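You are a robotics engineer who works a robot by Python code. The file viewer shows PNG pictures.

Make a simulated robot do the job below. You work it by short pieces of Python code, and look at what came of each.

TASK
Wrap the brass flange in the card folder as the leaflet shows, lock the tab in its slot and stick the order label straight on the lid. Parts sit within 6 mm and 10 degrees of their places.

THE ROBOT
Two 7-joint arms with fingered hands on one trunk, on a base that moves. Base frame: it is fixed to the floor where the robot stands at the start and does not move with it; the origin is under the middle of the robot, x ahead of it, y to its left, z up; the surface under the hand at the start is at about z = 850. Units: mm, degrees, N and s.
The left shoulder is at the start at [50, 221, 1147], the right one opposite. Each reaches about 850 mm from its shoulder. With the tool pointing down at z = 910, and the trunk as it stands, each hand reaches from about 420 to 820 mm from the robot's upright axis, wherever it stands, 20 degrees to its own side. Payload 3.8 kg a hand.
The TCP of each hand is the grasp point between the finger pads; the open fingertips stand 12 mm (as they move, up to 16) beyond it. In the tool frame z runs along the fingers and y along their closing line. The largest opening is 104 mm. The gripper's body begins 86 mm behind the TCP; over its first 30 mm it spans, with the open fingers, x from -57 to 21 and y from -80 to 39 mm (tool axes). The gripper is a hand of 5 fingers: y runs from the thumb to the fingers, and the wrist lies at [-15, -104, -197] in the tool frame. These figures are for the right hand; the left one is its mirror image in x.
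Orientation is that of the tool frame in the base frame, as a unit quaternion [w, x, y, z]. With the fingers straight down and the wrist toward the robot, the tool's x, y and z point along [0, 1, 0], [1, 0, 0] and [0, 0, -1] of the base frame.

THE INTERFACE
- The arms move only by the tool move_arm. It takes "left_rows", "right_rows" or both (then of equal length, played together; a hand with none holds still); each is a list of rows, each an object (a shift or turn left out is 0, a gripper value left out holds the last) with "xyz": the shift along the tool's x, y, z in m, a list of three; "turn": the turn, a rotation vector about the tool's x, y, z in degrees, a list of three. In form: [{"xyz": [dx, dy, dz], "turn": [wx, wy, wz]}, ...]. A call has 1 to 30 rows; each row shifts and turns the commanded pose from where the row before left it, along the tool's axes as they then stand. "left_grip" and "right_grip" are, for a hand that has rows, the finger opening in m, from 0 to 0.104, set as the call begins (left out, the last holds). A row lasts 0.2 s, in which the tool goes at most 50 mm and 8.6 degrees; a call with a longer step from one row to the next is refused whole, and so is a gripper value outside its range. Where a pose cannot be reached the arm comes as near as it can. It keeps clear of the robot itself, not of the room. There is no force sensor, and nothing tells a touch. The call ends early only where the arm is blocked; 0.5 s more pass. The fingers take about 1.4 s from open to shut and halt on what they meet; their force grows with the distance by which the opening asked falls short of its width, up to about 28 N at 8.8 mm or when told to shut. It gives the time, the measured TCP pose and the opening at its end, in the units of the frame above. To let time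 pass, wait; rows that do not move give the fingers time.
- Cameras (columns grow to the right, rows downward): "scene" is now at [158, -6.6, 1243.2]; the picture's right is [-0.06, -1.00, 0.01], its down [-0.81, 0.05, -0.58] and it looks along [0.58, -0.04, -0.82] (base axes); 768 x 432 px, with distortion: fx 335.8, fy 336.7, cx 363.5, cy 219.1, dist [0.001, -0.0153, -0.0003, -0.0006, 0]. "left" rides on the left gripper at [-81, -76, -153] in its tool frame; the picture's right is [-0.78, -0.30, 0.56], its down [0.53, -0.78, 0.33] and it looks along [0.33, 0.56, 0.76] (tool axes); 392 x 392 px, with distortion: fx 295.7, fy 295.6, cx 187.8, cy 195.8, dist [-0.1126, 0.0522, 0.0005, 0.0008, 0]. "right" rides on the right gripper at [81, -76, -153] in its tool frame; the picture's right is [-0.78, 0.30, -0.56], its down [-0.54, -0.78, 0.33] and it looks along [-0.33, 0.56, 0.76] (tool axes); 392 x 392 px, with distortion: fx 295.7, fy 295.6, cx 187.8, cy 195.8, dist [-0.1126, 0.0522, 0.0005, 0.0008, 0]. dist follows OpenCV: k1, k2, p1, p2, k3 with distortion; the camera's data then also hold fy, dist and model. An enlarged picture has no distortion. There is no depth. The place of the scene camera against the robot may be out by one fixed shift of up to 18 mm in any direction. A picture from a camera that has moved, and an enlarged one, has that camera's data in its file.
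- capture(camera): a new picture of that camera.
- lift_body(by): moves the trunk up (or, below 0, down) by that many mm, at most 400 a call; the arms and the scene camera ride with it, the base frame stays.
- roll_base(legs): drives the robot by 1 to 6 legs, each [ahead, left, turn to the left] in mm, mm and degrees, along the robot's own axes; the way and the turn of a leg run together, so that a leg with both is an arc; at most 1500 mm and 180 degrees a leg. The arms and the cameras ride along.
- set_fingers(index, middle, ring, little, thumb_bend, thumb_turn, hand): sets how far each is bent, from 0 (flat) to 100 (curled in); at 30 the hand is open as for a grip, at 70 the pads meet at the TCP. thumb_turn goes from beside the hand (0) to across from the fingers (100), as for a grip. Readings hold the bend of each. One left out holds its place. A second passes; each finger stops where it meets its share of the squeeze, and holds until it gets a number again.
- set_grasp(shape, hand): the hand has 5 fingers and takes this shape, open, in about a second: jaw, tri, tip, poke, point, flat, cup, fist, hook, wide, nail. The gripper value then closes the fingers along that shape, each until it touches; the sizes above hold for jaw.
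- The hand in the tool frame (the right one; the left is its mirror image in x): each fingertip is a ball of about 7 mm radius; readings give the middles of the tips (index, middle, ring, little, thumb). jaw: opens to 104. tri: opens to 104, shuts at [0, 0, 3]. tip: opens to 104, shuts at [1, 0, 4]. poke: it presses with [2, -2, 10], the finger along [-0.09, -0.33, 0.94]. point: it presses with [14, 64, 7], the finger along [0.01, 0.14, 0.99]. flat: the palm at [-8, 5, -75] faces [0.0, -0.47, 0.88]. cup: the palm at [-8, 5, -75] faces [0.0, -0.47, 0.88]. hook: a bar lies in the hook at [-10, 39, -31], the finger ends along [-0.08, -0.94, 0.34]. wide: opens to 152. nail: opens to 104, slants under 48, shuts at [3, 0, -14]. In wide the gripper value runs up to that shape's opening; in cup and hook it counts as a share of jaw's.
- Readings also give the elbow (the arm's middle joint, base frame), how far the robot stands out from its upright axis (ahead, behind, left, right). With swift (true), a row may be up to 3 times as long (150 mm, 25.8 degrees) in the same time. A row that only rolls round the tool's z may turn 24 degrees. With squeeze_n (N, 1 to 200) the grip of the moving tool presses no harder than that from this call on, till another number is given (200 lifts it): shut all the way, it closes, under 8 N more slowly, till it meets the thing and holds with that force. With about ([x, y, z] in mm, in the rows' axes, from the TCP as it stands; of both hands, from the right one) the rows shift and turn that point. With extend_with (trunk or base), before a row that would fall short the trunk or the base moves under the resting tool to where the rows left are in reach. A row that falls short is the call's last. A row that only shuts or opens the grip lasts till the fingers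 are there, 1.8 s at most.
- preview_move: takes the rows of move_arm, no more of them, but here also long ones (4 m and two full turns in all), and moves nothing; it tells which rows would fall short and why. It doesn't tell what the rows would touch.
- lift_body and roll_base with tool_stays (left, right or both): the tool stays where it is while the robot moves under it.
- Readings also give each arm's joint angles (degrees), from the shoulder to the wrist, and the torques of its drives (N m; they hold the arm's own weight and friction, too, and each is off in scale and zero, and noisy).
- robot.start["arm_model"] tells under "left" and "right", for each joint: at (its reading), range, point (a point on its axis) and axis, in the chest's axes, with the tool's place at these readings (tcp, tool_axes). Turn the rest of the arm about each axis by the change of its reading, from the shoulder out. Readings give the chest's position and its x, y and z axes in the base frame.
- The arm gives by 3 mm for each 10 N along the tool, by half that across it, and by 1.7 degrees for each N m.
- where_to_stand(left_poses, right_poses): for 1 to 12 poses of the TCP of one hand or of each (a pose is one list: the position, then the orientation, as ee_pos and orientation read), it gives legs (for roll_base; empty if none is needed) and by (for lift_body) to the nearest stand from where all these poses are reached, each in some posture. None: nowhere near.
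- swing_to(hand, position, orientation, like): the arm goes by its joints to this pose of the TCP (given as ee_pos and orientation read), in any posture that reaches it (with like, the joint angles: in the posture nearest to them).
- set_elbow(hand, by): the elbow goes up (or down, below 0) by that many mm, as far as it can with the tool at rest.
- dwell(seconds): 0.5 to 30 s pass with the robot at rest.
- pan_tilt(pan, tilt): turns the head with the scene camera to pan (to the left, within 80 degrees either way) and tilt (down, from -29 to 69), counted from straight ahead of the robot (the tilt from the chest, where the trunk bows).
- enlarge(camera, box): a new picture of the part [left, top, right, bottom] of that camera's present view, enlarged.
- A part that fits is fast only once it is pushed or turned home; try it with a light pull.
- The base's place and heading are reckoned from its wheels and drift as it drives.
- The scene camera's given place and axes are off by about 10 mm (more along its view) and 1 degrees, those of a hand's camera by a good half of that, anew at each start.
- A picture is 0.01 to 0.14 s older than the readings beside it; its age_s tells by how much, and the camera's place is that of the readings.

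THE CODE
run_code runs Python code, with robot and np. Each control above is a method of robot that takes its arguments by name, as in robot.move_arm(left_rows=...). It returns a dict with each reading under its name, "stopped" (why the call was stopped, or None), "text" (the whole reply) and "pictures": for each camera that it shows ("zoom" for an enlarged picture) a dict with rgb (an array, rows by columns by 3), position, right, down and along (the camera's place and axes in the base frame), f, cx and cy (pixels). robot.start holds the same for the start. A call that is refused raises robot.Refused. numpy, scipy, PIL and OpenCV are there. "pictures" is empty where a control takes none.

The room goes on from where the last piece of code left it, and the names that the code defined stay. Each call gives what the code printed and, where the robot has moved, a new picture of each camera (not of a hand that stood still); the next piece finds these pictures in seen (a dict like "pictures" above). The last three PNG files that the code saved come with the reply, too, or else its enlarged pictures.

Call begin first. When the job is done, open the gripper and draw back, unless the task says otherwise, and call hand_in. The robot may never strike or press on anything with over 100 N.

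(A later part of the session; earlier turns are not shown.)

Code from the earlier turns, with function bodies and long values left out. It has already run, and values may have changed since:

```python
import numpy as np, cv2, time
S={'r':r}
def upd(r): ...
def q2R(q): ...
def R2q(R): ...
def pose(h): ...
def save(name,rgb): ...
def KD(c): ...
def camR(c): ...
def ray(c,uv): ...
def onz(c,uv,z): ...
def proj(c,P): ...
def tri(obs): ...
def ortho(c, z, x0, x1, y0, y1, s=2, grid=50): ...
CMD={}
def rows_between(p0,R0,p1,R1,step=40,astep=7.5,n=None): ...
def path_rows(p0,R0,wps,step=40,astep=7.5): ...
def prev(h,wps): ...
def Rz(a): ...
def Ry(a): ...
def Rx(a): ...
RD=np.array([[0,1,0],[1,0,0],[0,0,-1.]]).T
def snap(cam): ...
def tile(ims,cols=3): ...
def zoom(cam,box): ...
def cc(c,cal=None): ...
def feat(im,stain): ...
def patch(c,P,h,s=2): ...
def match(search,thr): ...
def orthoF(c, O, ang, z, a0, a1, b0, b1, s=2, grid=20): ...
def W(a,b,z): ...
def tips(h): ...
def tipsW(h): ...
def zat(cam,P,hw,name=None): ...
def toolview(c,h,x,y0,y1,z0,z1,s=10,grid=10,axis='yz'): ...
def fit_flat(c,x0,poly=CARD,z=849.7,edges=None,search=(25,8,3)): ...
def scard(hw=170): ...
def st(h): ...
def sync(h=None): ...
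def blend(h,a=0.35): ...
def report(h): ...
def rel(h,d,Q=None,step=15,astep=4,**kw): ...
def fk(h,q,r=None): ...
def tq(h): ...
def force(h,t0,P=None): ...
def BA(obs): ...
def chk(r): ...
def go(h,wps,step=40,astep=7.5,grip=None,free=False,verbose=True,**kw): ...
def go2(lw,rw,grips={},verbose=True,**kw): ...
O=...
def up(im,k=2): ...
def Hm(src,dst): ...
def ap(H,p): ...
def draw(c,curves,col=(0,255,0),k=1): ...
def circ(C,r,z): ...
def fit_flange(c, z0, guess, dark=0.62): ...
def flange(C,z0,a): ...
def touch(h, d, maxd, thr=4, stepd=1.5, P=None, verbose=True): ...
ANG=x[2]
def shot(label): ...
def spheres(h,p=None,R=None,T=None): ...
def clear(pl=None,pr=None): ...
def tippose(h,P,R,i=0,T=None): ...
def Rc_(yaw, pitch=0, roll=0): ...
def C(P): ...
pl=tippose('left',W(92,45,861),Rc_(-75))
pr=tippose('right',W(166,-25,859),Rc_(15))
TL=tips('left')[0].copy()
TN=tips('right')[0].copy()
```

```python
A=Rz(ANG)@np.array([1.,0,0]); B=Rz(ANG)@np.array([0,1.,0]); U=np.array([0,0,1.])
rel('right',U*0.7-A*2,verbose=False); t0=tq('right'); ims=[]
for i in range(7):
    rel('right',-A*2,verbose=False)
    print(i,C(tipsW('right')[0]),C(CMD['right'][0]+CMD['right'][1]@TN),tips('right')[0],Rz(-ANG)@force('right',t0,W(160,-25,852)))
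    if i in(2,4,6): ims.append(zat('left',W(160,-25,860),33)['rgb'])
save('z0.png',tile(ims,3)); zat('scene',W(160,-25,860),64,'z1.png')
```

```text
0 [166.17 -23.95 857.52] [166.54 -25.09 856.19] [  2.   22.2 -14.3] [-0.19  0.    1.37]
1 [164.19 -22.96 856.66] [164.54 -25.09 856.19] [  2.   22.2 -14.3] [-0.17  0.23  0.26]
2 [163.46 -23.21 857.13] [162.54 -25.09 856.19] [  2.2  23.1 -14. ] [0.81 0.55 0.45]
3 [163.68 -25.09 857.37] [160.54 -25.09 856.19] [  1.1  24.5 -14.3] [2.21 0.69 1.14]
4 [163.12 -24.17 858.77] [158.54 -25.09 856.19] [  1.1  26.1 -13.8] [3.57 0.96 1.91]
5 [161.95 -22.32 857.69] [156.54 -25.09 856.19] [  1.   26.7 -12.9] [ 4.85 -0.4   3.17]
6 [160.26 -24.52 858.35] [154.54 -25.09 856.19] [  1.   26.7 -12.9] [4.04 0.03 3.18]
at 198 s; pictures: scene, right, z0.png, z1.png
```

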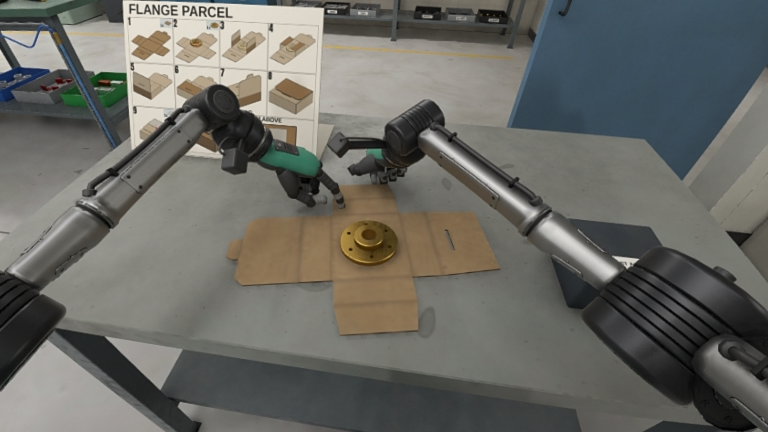

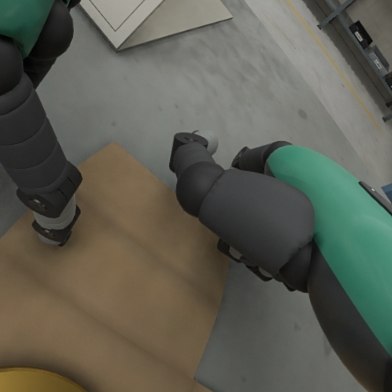

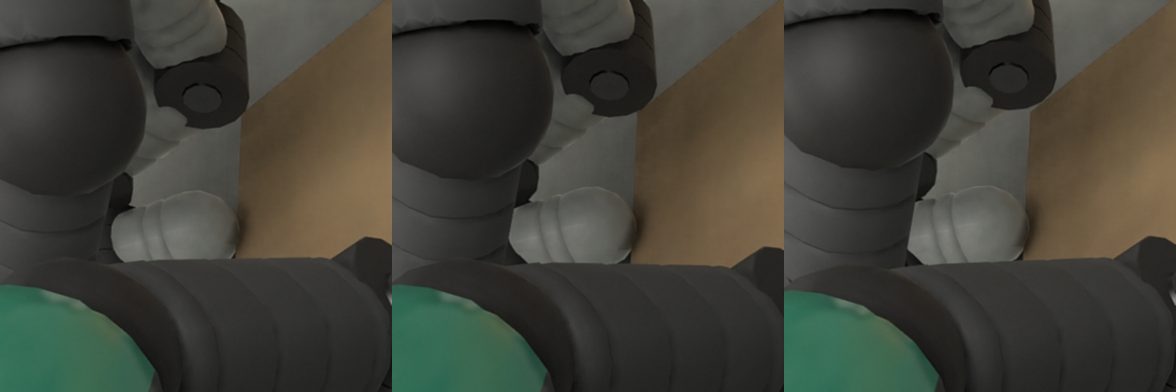

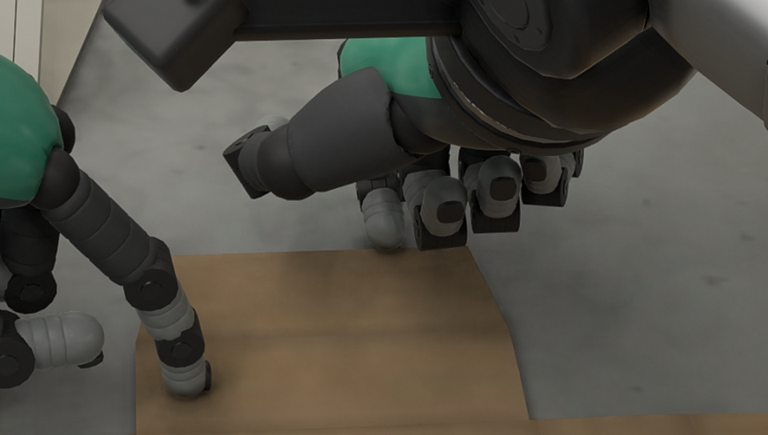

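```python
p0=CMD['right'][0].copy(); ims=[]
for th in (5,10,16,24):
    t=np.radians(th)
    go('right',[(p0+A*(44*(np.cos(t)-1)+0.5)+U*44*np.sin(t),None)],step=2,verbose=False)
    print(th,C(tipsW('right')[0]),tips('right')[0],Rz(-ANG)@force('right',t0,W(160,-25,852)))
    ims.append(zat('left',W(150,-25,865),45)['rgb'])
save('z0.png',tile(ims,4)); zat('scene',W(160,-25,860),64,'z1.png')
```

```text
5 [160.82 -24.62 857.99] [  1.   26.7 -12.9] [ 4.32  0.98 -1.85]
10 [161.84 -25.55 861.45] [  0.4  28.8 -12.4] [ 3.31  0.49 -2.88]
16 [160.88 -25.39 863.91] [  0.4  28.8 -12.4] [ 3.64  0.42 -3.14]
24 [158.36 -26.57 870.61] [  0.4  28.8 -12.4] [ 3.65  0.04 -3.69]
at 202 s; pictures: scene, right, left, z0.png, z1.png
```

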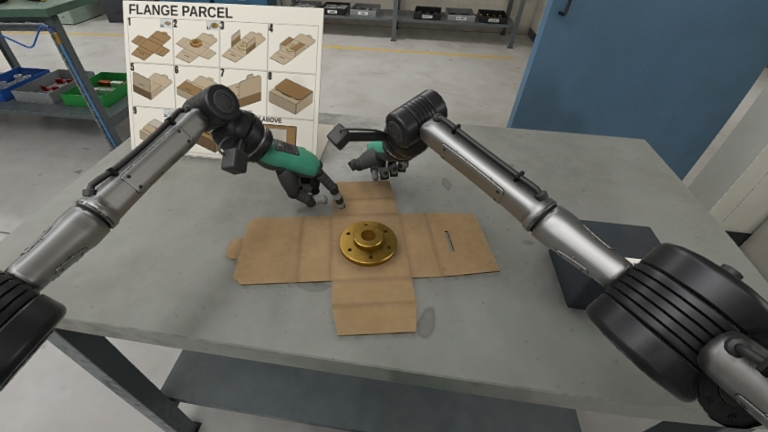

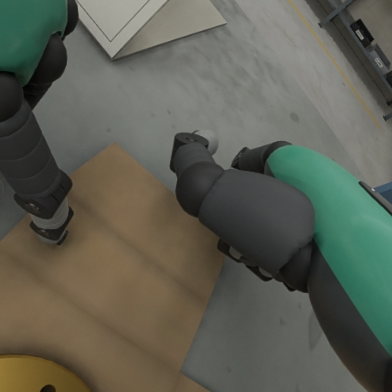

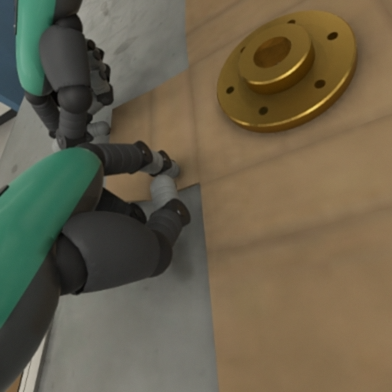

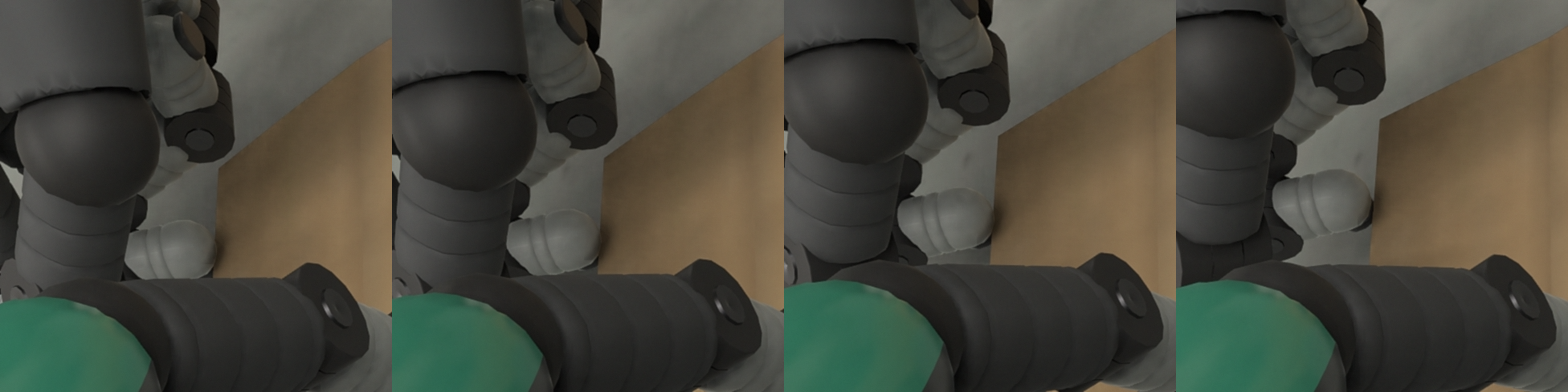

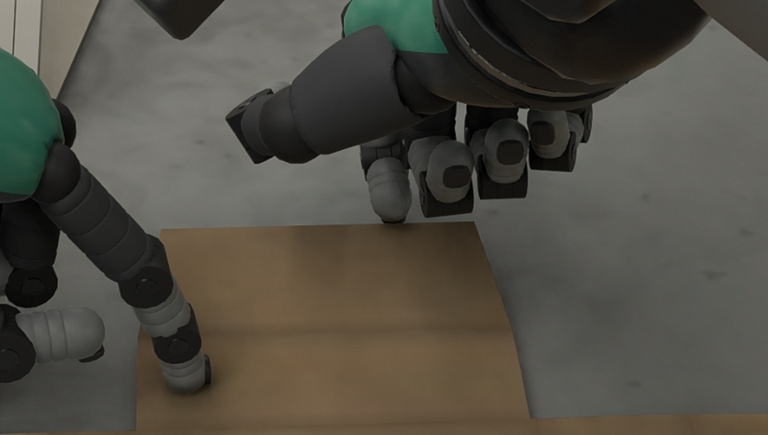

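```python
ims=[]
for th in (32,42,54,66):
    t=np.radians(th)
    go('right',[(p0+A*(44*(np.cos(t)-1)+0.5)+U*(44*np.sin(t)-(th-24)*0.12),None)],step=2.5,verbose=False)
    print(th,C(tipsW('right')[0]),tips('right')[0],Rz(-ANG)@force('right',t0,W(160,-25,852)))
    ims.append(zat('left',W(140,-25,875),55)['rgb'])
save('z0.png',tile(ims,4)); zat('scene',W(140,-15,870),64,'z1.png')
```

```text
32 [148.04 -23.85 875.36] [  1.6  22.  -13.7] [-1.25  0.37 -2.48]
42 [143.88 -24.06 883.19] [  1.6  22.  -13.7] [-1.92  0.06 -1.56]
54 [136.5  -24.92 887.06] [  1.6  22.  -13.7] [-1.41  0.5  -1.85]
66 [128.95 -24.83 888.79] [  1.6  22.  -13.7] [-1.31  0.49 -1.77]
at 206 s; pictures: scene, right, z0.png, z1.png
```

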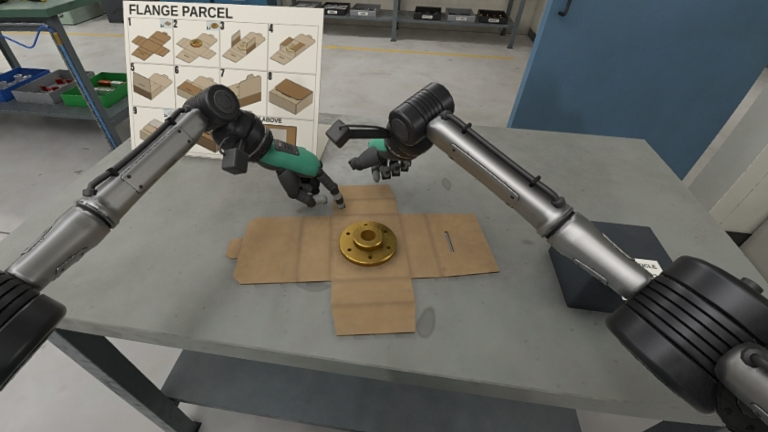

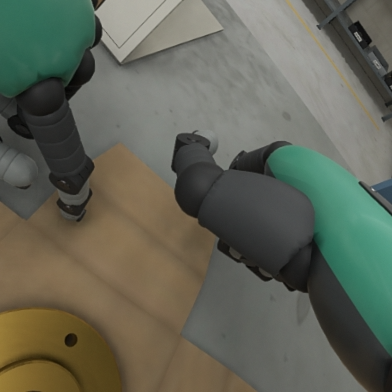

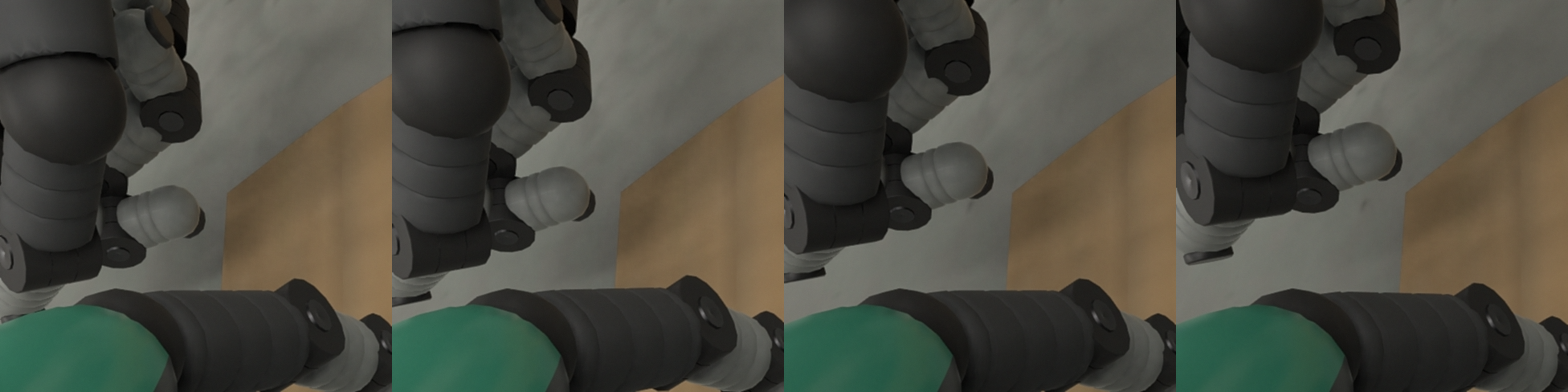

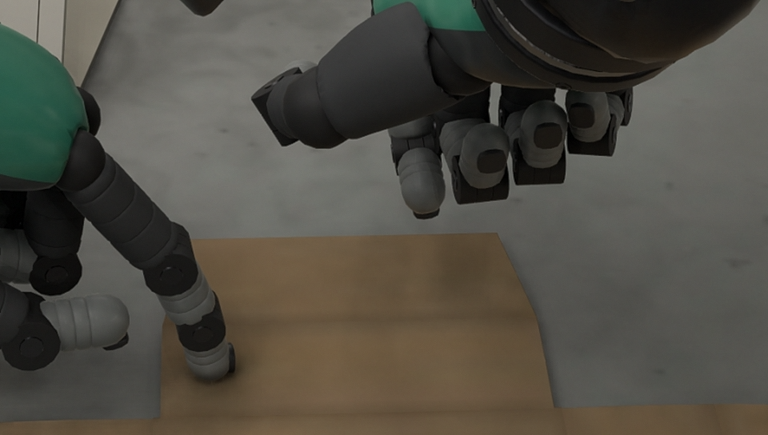

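```python
# card model: side -> outward unit, base hinge distance, panels (length, half widths at start and end)
SIDES={'far':((1,0),71.5,[(43,59,59),(44,59,52)]),'near':((-1,0),71.5,[(43,59,59),(44,59,52)]),
       'slot':((0,-1),60,[(46.5,71.5,71.5),(90,71.5,65)]),'lid':((0,1),62,[(49.5,71.5,71.5),(96,71.5,71.5),(20.5,22,22)])}
TH={k:np.zeros(len(v[2])) for k,v in SIDES.items()}
ZH=851.5
def chain(side,th=None):
    # hinge points (u outward, z) and absolute angles
    th=TH[side] if th is None else th; _,d,pan=SIDES[side]
    pts=[np.array([d,ZH])]; ab=np.cumsum(th)
    for (L,_,_),a in zip(pan,np.radians(ab)): pts.append(pts[-1]+L*np.array([np.cos(a),np.sin(a)]))
    return pts,ab
def SW(side,u,v,z):
    # u outward, v along the crease (a or b of the card)
    e=SIDES[side][0]; return W(e[0]*u+abs(e[1])*v,e[1]*u+abs(e[0])*v,z)
def PP(side,i,s,v,n=0,th=None):
    # point of panel i, s from its hinge, n towards the inner face
    pts,ab=chain(side,th); a=np.radians(ab[i]); q=pts[i]+s*np.array([np.cos(a),np.sin(a)])+n*np.array([-np.sin(a),np.cos(a)])
    return SW(side,q[0],v,q[1])
def outline(side,i,n,th=None):
    L,w0,w1=SIDES[side][2][i]
    if side=='lid' and i==1: sv=[(0,71.5),(81.5,71.5),(95.5,57.5),(95.5,-57.5),(81.5,-71.5),(0,-71.5),(0,71.5)]
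    elif side=='lid' and i==2: sv=[(0,22),(10.5,22),(20.5,15),(20.5,-15),(10.5,-22),(0,-22),(0,22)]
    else: sv=[(0,w0),(L,w1),(L,-w1),(0,-w0),(0,w0)]
    out=[np.array([PP(side,i,s,v,n,th) for s,v in sv])]
    if side=='slot' and i==1: out.append(np.array([PP(side,i,s,v,n,th) for s,v in[(25.5,23.5),(30.5,23.5),(30.5,-23.5),(25.5,-23.5),(25.5,23.5)]]))
    return out
def dens(cv_,n=6): return np.concatenate([np.linspace(a,b,n) for a,b in zip(cv_[:-1],cv_[1:])])
def model(c,sides=None):
    cp=cc(c)['position']; out=[]
    for sd in (sides or SIDES):
        for i in range(len(SIDES[sd][2])):
            p=PP(sd,i,10,0); nrm=PP(sd,i,10,0,1)-p
            out+=[dens(o) for o in outline(sd,i,1.5 if (cp-p)@nrm>0 else -1.5)]
    return out
def show(c,name=None,k=1,sides=None):
    im=draw(c,model(c,sides),k=k)
    if name: save(name,im)
    return im
def locate(edges=None,search=(8,3),hw=190):
    global ANG,A,B
    z=scard(hw); x=fit_flat(cc(z),[O[0],O[1],ANG],z=852.5,search=search,edges=edges); O[:2]=x[:2]; ANG=x[2]
    A=Rz(ANG)@np.array([1.,0,0]); B=Rz(ANG)@np.array([0,1.,0]); return z
rel('left',U*25,free=True)
z=locate(); show(z,'z0.png')
rel('right',U*50,free=True)
upd(robot.set_fingers(middle=0,hand='right')); upd(robot.dwell(seconds=1.5)); print(tips('right'))
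for m in(60,66,72,0):
    upd(robot.set_fingers(middle=m,hand='right')); print(m,S['r']['right_bend'],tips('right')[1]); upd(robot.dwell(seconds=1)); print(tips('right')[:2])
```

```text
left at [556.6  12.7 877.2] err [ 0.6  0.3 -2.1] ang [ 0.   0.2 -0.3] q [65.7, 22.9, -42.1, 61.8, 75.1, -77.1, -48.8]
fit [ 474.14 -101.96    3.42] n 296 / 316 med 0.28233875034658407
right at [ 585.7 -122.   926.2] err [-0.5  2.1 -0.8] ang [-0.1  0.2 -0.2] q [68.9, 11.8, -49.4, 72.5, 32.4, -77.1, 29.3]
[[  1.9  21.8 -14.1]
 [-10.2  71.9  -6.8]
 [-24.8  -7.  -55.1]
 [-36.4  -7.8 -61.4]
 [ 37.4  40.  -45.8]]
60 [71.0, 49.0, 95.0, 96.0, 100.0, 17.0] [-11.7  33.    5. ]
[[  1.9  21.8 -14.1]
 [-12.8  21.4   4. ]]
66 [71.0, 65.0, 95.0, 96.0, 100.0, 17.0] [-11.2  13.    4.2]
[[  2.2  21.2 -13.9]
 [-11.2  13.    4.2]]
72 [70.0, 72.0, 95.0, 96.0, 100.0, 17.0] [-11.5   3.4   0.2]
[[  2.8  22.3 -13.9]
 [-11.5   3.4   0.2]]
0 [70.0, 34.0, 95.0, 96.0, 100.0, 17.0] [-12.5  53.2   9.1]
[[  2.4  21.9 -14.8]
 [-11.1 104.  -17.9]]
at 219 s; pictures: scene, right, left, z0.png
```

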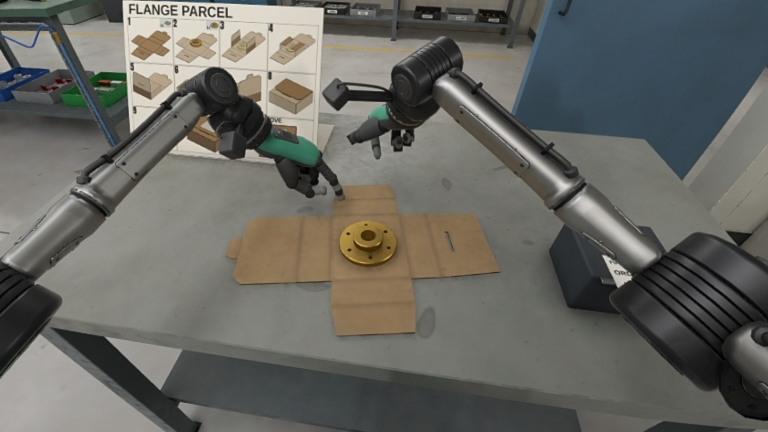

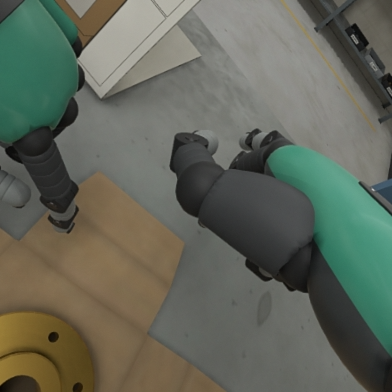

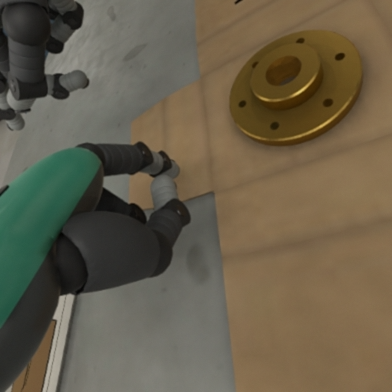

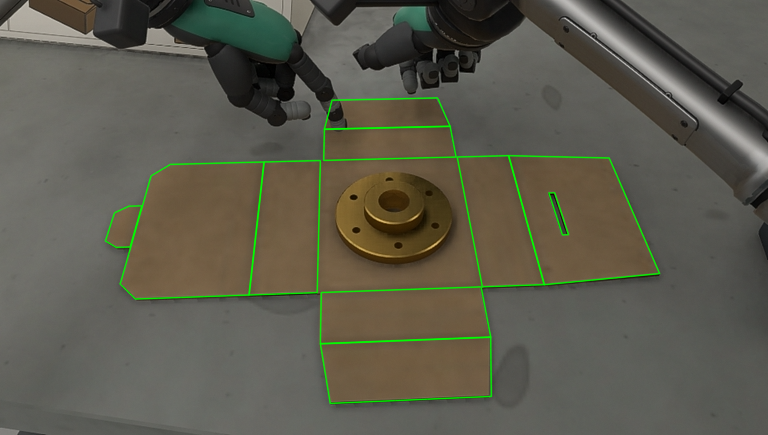

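```python
def tipgo(h,P,R,T,**kw): return go(h,[tippose(h,P,R,T=T)],**kw)
def tipcmd(h,T): return CMD[h][0]+CMD[h][1]@T
tipgo('left',W(56,48,880),Rc_(-75),TL,free=True)
tipgo('left',W(56,48,855.5),Rc_(-75),TL,step=8)
TN=tips('right')[0].copy(); RN=Rc_(5)
tipgo('right',W(170,-8,875),RN,TN,free=True)
tipgo('right',W(169,-8,862),RN,TN,free=True)
tipgo('right',W(168,-8,855.8),RN,TN,step=3); t0=tq('right')
tipgo('right',W(158,-8,855.8),RN,TN,step=2.5)
print(C(tipsW('right')[0]),tips('right')[0],Rz(-ANG)@force('right',t0,W(160,-25,852)))
wp=[tippose('right',W(158-(87-np.sqrt(87**2-h*h))*1.15,-8,856.5+h),RN,T=TN) for h in(4,9,14,19,24,27)]
go('right',wp,step=10)
print(C(tipsW('right')[0]),tips('right')[0],Rz(-ANG)@force('right',t0,W(160,-25,852)))
zat('left',W(140,-10,870),60,'z0.png'); zat('scene',W(140,-5,870),64,'z1.png')
```

```text
left at [520.6  12.  876.5] err [-0.8 -0.7 -4.1] ang [0.1 0.1 0.1] q [61.0, 28.8, -42.8, 74.4, 76.7, -76.9, -44.0]
left at [521.2  13.2 858. ] err [-0.2  0.5  1.9] ang [-0.1  0.1  0.2] q [59.4, 28.3, -43.0, 72.8, 76.4, -75.1, -45.9]
right at [ 623.1 -104.1  860.5] err [0.1 1.3 0.3] ang [0.  0.  0.2] q [69.8, 2.2, -51.5, 51.5, 27.2, -65.1, 30.7]
right at [ 622.1 -104.7  846.5] err [ 0.1  0.8 -0.7] ang [-0.1 -0.2 -0.1] q [68.6, 2.3, -51.8, 51.1, 26.4, -63.5, 31.0]
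right at [ 622.2 -105.4  843.8] err [1.2 0.1 2.8] ang [ 0.  -0.3  0. ] q [68.2, 2.4, -51.9, 51.0, 26.2, -62.8, 31.1]
right at [ 613.6 -107.6  842.2] err [ 2.6 -1.5  1.2] ang [ 0.2 -0.1  0.2] q [66.5, 4.3, -51.8, 55.6, 25.7, -64.7, 32.3]
[164.28 -10.07 856.48] [  1.6  25.7 -14.2] [4.68 0.71 1.12]
right at [ 607.4 -108.1  868.9] err [ 1.3 -1.7  0.2] ang [0.1 0.1 0. ] q [68.2, 6.3, -52.7, 60.3, 27.9, -68.9, 33.5]
[157.66 -10.59 881.57] [  1.3  25.2 -12.7] [ 2.97  0.14 -3.05]
at 226 s; pictures: scene, right, left, z0.png, z1.png
```

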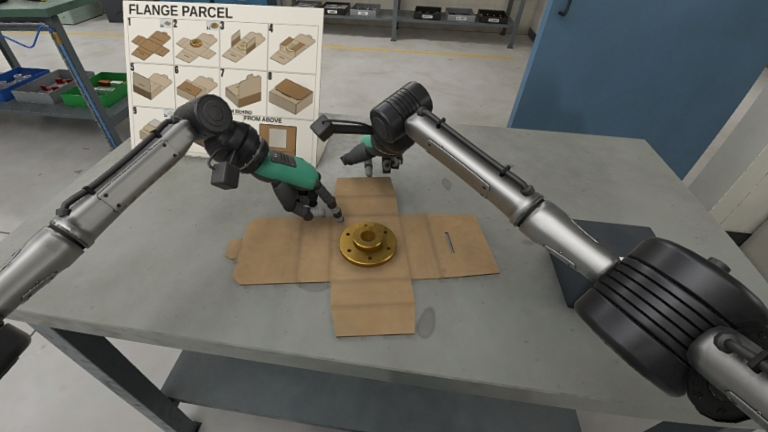

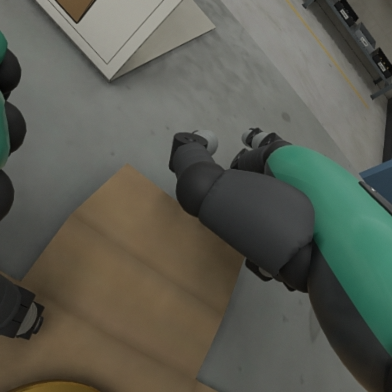

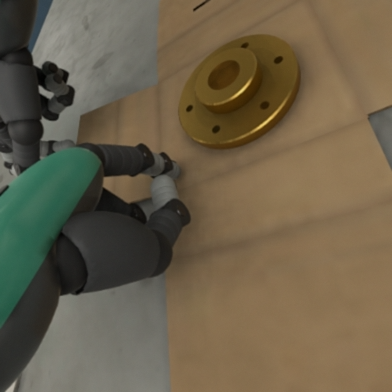

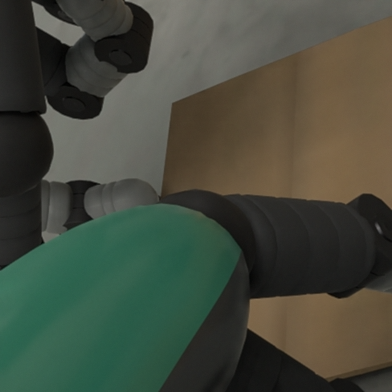

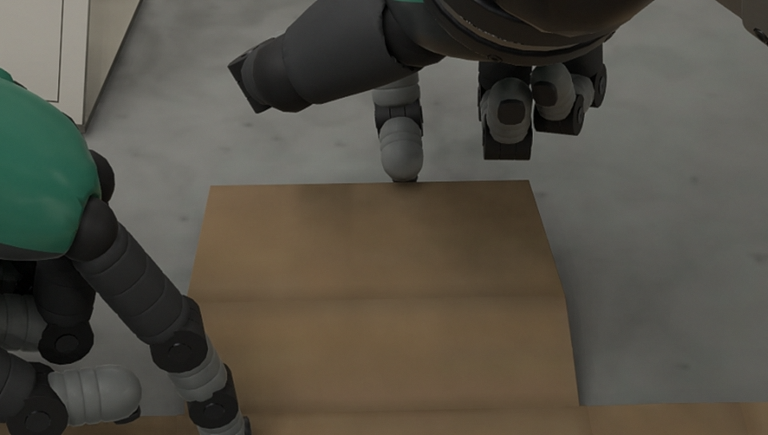

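```python
upd(robot.set_fingers(middle=70,hand='right')); print(tips('right')[:2]); upd(robot.dwell(seconds=1.2))
print(tips('right')[:2],[C(t) for t in tipsW('right')[:2]])
zat('left',W(140,-10,870),60,'z0.png'); zat('scene',W(140,-5,870),64,'z1.png')
```

```text
[[  1.3  25.2 -12.7]
 [-14.4  48.7  10.2]]
[[  3.   22.5 -13.6]
 [ -8.7  -3.   -2.2]] [array([154.37,  -8.77, 882.11]), array([129.96, -22.68, 870.8 ])]
at 229 s; pictures: scene, z0.png, z1.png
```

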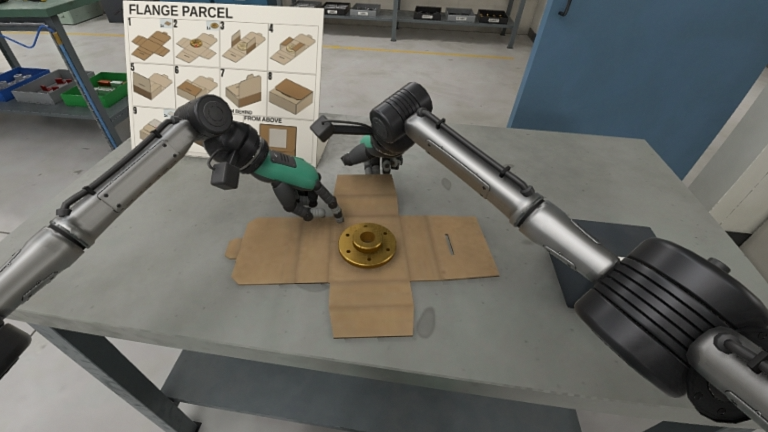

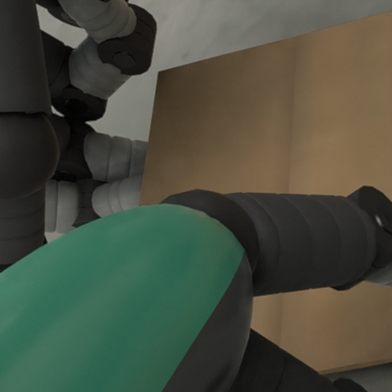

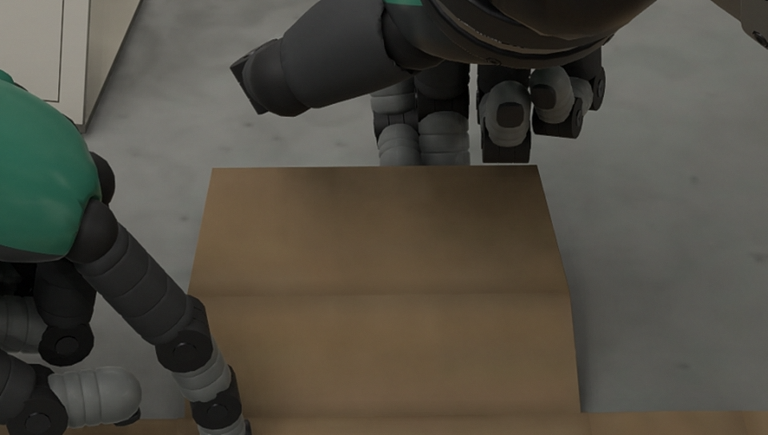

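```python
locate(edges=[0,1,2,3,10,11,12,13,14,15,16,17,18,19,20,21,22,23,24])
TM=tips('right')[1].copy(); q=C(tipcmd('right',TM)); print(q)
def arcp(side,r,ang,v): 
    return SW(side,SIDES[side][1]+r*np.cos(np.radians(ang)),v,ZH+r*np.sin(np.radians(ang)))
t0=tq('right')
for r_,an in[(70,25),(74,35),(75,45),(75,57)]:
    tipgo('right',arcp('far',r_,an,-15),RN,TM,step=6,verbose=False)
    print(an,C(tipsW('right')[1]),tips('right')[1],Rz(-ANG)@force('right',t0))
za=zat('left',W(110,0,890),100); zb=zat('scene',W(100,0,880),80)
TH['far'][:]=[58,8]
save('z0.png',show(za,k=2,sides=['far'])); show(zb,'z1.png')
```

```text
fit [ 470.47 -100.98    2.41] n 226 / 241 med 0.20019070772135095
[133.2  -20.08 870.9 ]
25 [146.16 -16.73 874.07] [-10.8   7.6   5.5] [-0.56  0.53 -1.49]
35 [141.05 -17.01 885.48] [-9.4  5.7  6. ] [-0.26  0.79 -1.  ]
45 [135.28 -18.84 897.67] [-11.    7.9   3.8] [0.05 0.11 0.09]
57 [121.74 -16.7  910.27] [-10.8   7.    2.6] [-0.05  0.09 -0.29]
at 234 s; pictures: scene, right, left, z0.png, z1.png
```

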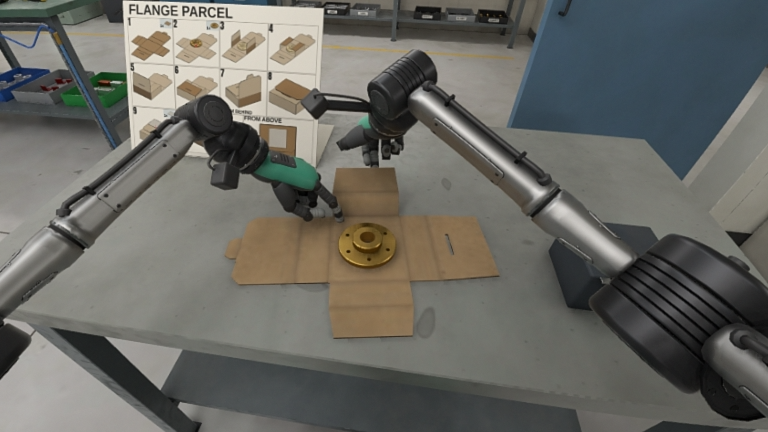

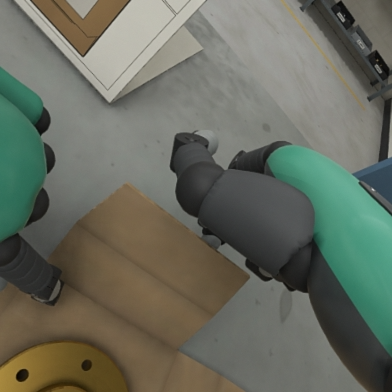

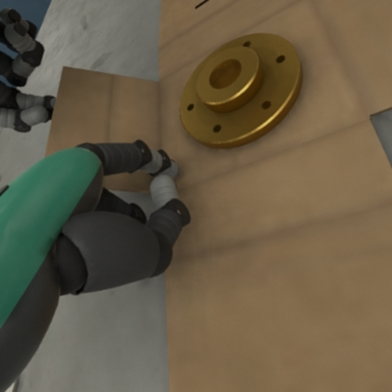

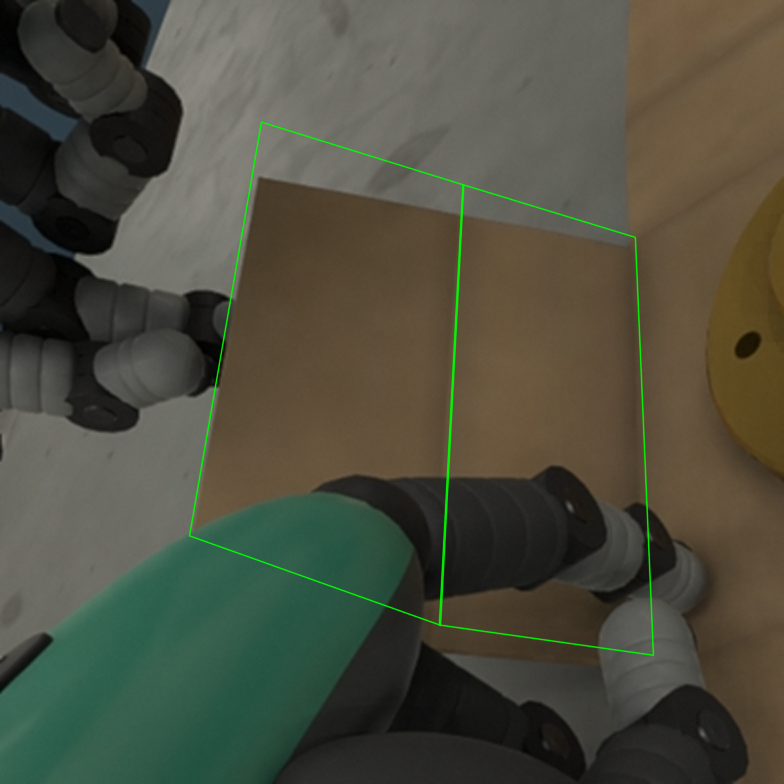

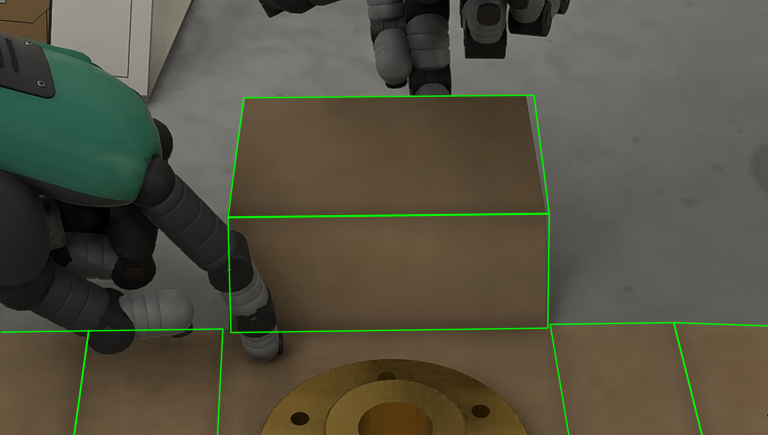

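```python
from scipy.ndimage import map_coordinates
def prep(c):
    im=np.asarray(c['rgb']).astype(np.float32); im=cv2.GaussianBlur(im,(0,0),1.0)
    br=(im[...,0]-im[...,2])/(im[...,0]+im[...,2]+8); L=np.log(im.sum(2)+20)
    return cc(c),br,L
def escore(pp,sd,th,panels=None):
    c,br,L=pp; cp=c['position']; s=0; H,Wd=br.shape
    P=[];Q=[]
    for i in (range(len(th)) if panels is None else panels):
        p=PP(sd,i,10,0,0,th); nrm=PP(sd,i,10,0,1,th)-p
        for o in outline(sd,i,1.5 if (cp-p)@nrm>0 else -1.5,th):
            for a,b in zip(o[:-1],o[1:]):
                n=max(2,int(np.linalg.norm(b-a)/4)); t=(np.arange(n)+.5)/n
                P.append(a+t[:,None]*(b-a)); Q.append(P[-1]+(b-a)/np.linalg.norm(b-a))
    P=np.concatenate(P);Q=np.concatenate(Q); uv=proj(c,P); d=proj(c,Q)-uv
    ln=np.linalg.norm(d,axis=1,keepdims=True)+1e-9; n=d[:,::-1]*[1,-1]/ln*1.8
    ok=(uv[:,0]>3)&(uv[:,0]<Wd-4)&(uv[:,1]>3)&(uv[:,1]<H-4)
    a=(uv+n)[ok][:,::-1].T;b=(uv-n)[ok][:,::-1].T
    b1,b2=map_coordinates(br,a,order=1),map_coordinates(br,b,order=1)
    g=np.abs(b1-b2)/0.15+np.abs(map_coordinates(L,a,order=1)-map_coordinates(L,b,order=1))/0.5
    return (np.minimum(g,1.2)*(np.maximum(b1,b2)>0.13)).sum()
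def fit_side(views,sd,guess=None,rng=24,free=None,verbose=True):
    pps=[prep(v) for v in views]; th=np.array(TH[sd] if guess is None else guess,float)
    f=lambda t,pan=None:sum(escore(pp,sd,t,pan) for pp in pps)
    n=len(th)
    for i in range(n):
        if free is not None and i not in free: continue
        if i==0:
            # first two together, in absolute angles
            best=(-1,th)
            for d0 in np.arange(-rng,rng+.1,2):
                t=th.copy(); t[0]+=d0; s0=f(t,[0]); best=max(best,(s0,t),key=lambda x:x[0])
            cand=[best[1],th.copy()]
            res=[]
            for t0_ in cand:
                for d1 in np.arange(-rng,rng+.1,2):
                    t=t0_.copy(); t[1]=th[0]+th[1]+d1-t[0]; res.append((f(t,[0,1]),t))
            th=max(res,key=lambda x:x[0])[1]
        elif i==2 or free is not None and 0 not in free:
            res=[]
            for d in np.arange(-rng*1.5,rng*1.5+.1,2):
                t=th.copy(); t[i]+=d; res.append((f(t,[i]),t))
            th=max(res,key=lambda x:x[0])[1]
    best=f(th)
    for stp in(2,1,0.5):
        imp=True
        while imp:
            imp=False
            for v in([1,0,0],[0,1,0],[1,-1,0],[1,-2,0],[0,0,2]):
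                if n==2 and v[2]: continue
                for sg in(1,-1):
                    t=th+sg*stp*np.array(v[:n]); s=f(t)
                    if s>best+1e-6: best,th,imp=s,t,True
    TH[sd]=th
    if verbose: print(sd,th,'score',round(best))
    return th
zc=zat('right',W(110,0,890),120)
fit_side([za,zb,zc],'far',[50,8])
tipgo('right',W(165,-15,910),RN,TM,step=8,verbose=False); upd(robot.dwell(seconds=1))
za=zat('left',W(110,0,890),100); zb=zat('scene',W(100,0,880),80); zc=zat('right',W(110,0,890),120)
fit_side([za,zb,zc],'far',[30,3])
save('z0.png',tile([show(za,sides=['far']),show(zc,sides=['far'])],2)); show(zb,'z1.png');
```

```text
far [46.  9.] score 199
far [19.5  8.5] score 127
at 237 s; pictures: scene, right, left, z0.png, z1.png
```

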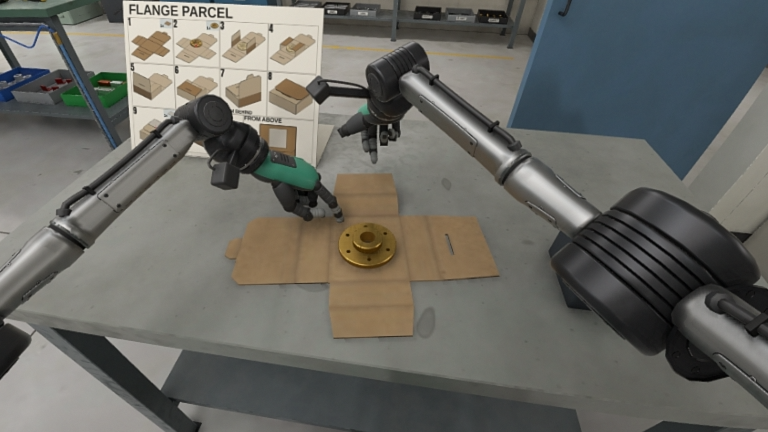

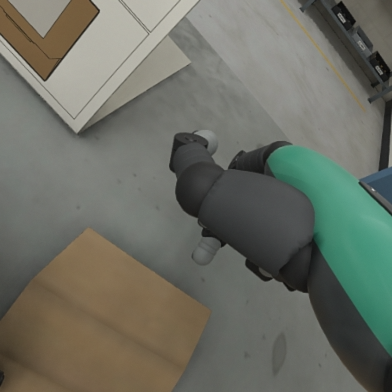

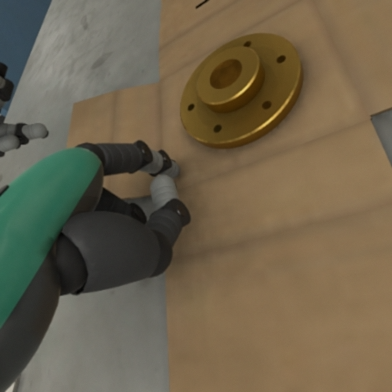

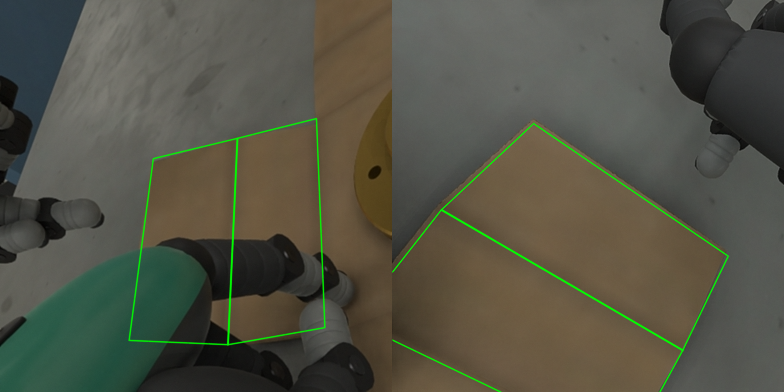

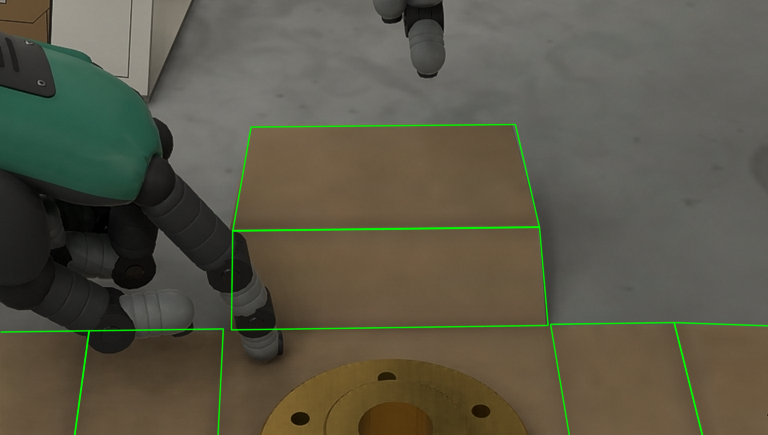

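```python
rel('left',U*25+B*20,free=True)
RLs=Rc_(-85,25)
tipgo('left',W(55,100,885),RLs,TL,free=True)
rel('right',U*35+A*10,free=True)
upd(robot.set_fingers(index=65,middle=65,ring=65,little=65,hand='right')); upd(robot.dwell(seconds=2))
print(tips('right'))
TM=tips('right')[1].copy(); R0_=Rc_(0)
tipgo('right',W(175,0,900),R0_,TM); tipgo('right',W(168,0,876),R0_,TM,free=True)
t0=tq('right')
wp=[tippose('right',W(152,0,877),R0_,T=TM)]+[tippose('right',arcp('far',r_,an,0),R0_,T=TM) for r_,an in[(82,25),(80,35),(78,45),(76,55),(75,65),(75,75),(75,85),(75,95),(75,105),(75,111)]]
go('right',wp,step=8)
print(C(tipsW('right')[1]),tips('right')[1],Rz(-ANG)@force('right',t0))
def views(P,hs=80,hl=100,hr=120,cams=('scene','left','right')):
    return [zat(c,P,{'scene':hs,'left':hl,'right':hr}[c]) for c in cams]
def showall(vs,sides=None):
    for i,v in enumerate([v for v in vs if v['cam']=='scene']): show(v,f'zs{i}.png',sides=sides)
    hs=[show(v,sides=sides) for v in vs if v['cam']!='scene']
    if hs: save('zh.png',tile(hs,len(hs)))
vs=views(W(50,0,890)); fit_side(vs,'far',[112,10]); showall(vs,['far'])
```

```text
left at [519.7  32.6 881.5] err [-0.8 -0.1  0.4] ang [-0.   0.1  0.2] q [60.5, 30.9, -41.3, 74.9, 78.0, -78.2, -45.6]
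left at [527.9  59.9 859.9] err [-0.4  0.8  0.6] ang [-0.3 -0.2 -0.2] q [54.9, 27.9, -28.0, 55.2, 100.1, -81.6, -81.3]
right at [ 647.  -100.8  941.4] err [-0.6 -1.2 -1.4] ang [0.1 0.2 0.1] q [80.4, -2.1, -48.3, 42.4, 31.0, -68.9, 25.6]
[[  6.1  13.5   4. ]
 [-11.1  12.4   3.6]
 [-27.6  13.3   1.6]
 [-41.3  16.7 -12.2]
 [ 37.4  40.  -45.8]]
right at [634.6 -85.5 905. ] err [ 2.1 -2.4  1.4] ang [-0.1  0.1  0. ] q [78.8, -1.9, -57.1, 44.4, 30.5, -68.0, 38.6]
right at [626.2 -86.7 882. ] err [ 0.7 -3.3  2.4] ang [-0.1  0.1  0. ] q [76.3, 0.1, -60.0, 47.7, 30.7, -66.8, 41.2]
right at [502.5 -87.9 924.3] err [ 0.3  0.6 -0.8] ang [-0.1  0.1  0. ] q [67.5, 15.7, -59.6, 92.2, 28.4, -89.9, 55.2]
[ 47.65   0.92 922.39] [-10.8  15.1   1.9] [0.26 1.18 1.36]
far [113.5  10. ] score 328
at 250 s; pictures: scene, right, left, zs0.png, zh.png
```

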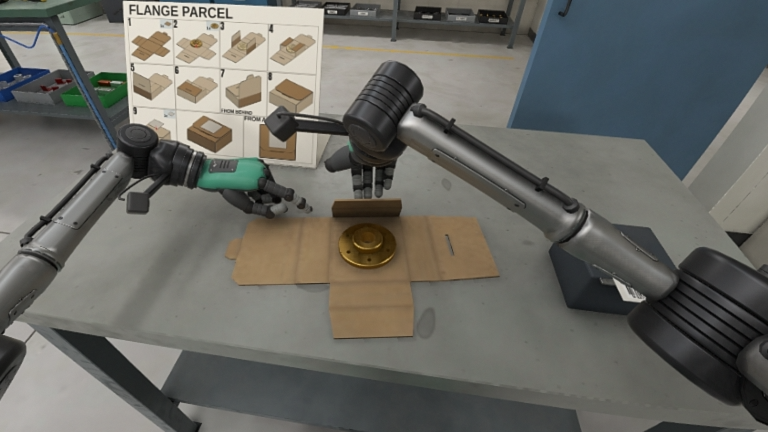

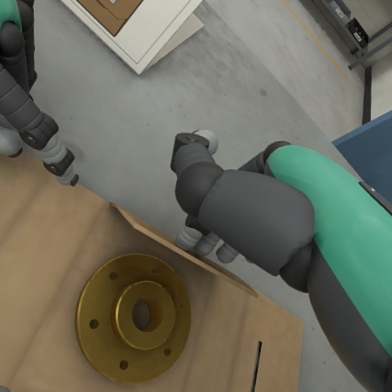

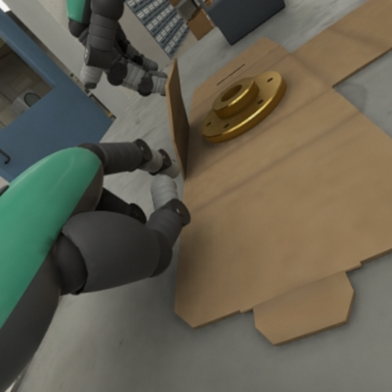

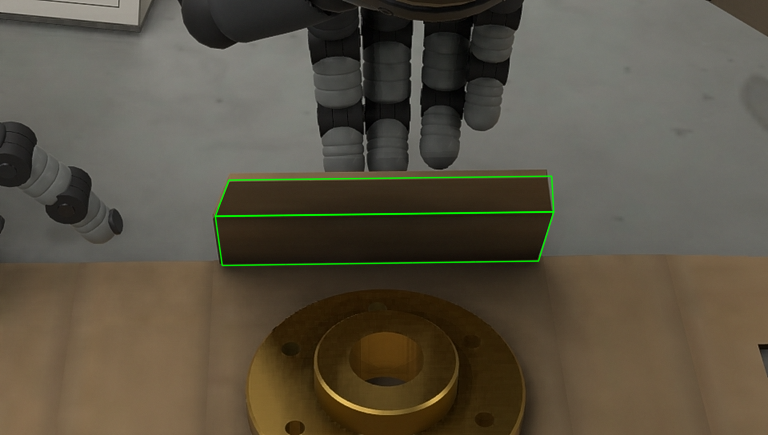

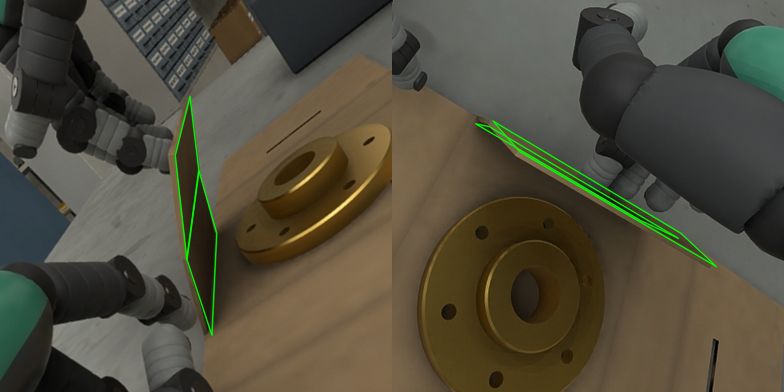

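```python
go('right',[tippose('right',arcp('far',76,an,0),R0_,T=TM) for an in(100,88,76,70)],step=8); upd(robot.dwell(seconds=1))
locate(edges=[1,2,3,10,11,12,13,14,15,16,17,18,19,20,21,22,23])
vs=views(W(60,0,890)); fit_side(vs,'far',[90,3]); showall(vs,['far'])
```

```text
right at [556.5 -86.5 926.8] err [ 1.5 -0.2  0.3] ang [-0.1  0.2  0. ] q [71.5, 10.3, -58.3, 77.0, 29.2, -83.4, 49.2]
fit [ 470.61 -101.1     2.41] n 200 / 219 med 0.2586230920170208
far [70.   8.5] score 206
at 253 s; pictures: scene, right, zs0.png, zh.png
```

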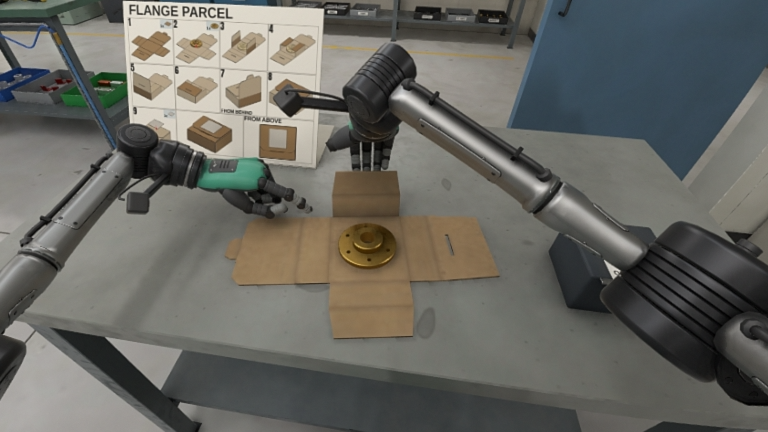

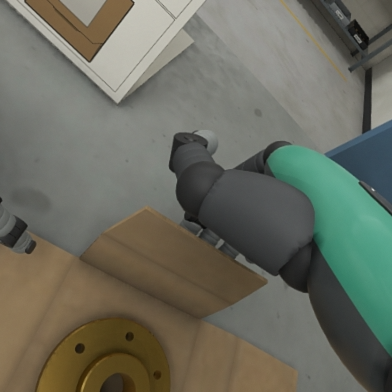

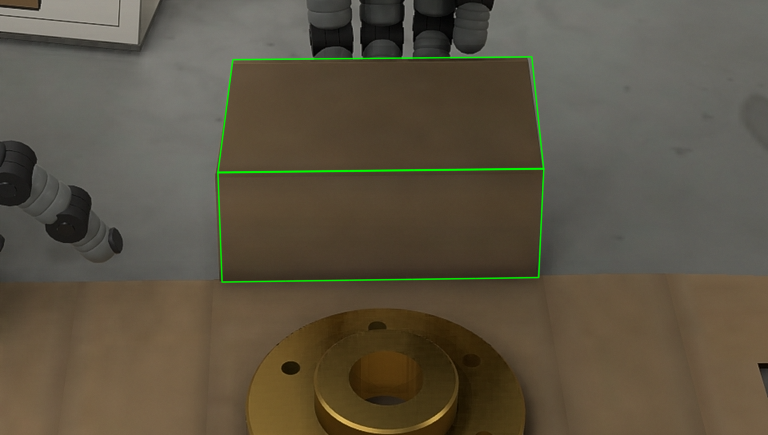

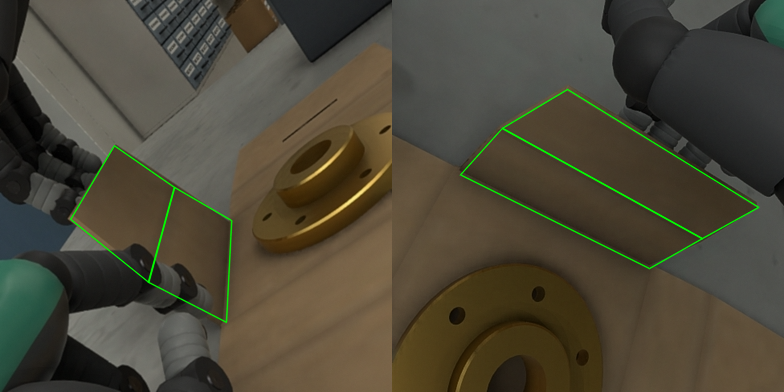

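```python
rel('right',A*30-U*10); upd(robot.dwell(seconds=1))
vs=views(W(80,0,890)); fit_side(vs,'far',[66,5]); showall(vs,['far'])
upd(robot.dwell(seconds=10))
vs=views(W(80,0,890)); fit_side(vs,'far')
```

```text
right at [587.2 -85.7 917.2] err [ 2.2 -0.6  0.7] ang [-0.1  0.2  0. ] q [73.4, 6.5, -58.0, 66.5, 29.3, -78.2, 45.7]
far [70.5  7. ] score 201
far [70.5  7.5] score 201
at 265 s; pictures: scene, right, zs0.png, zh.png
```

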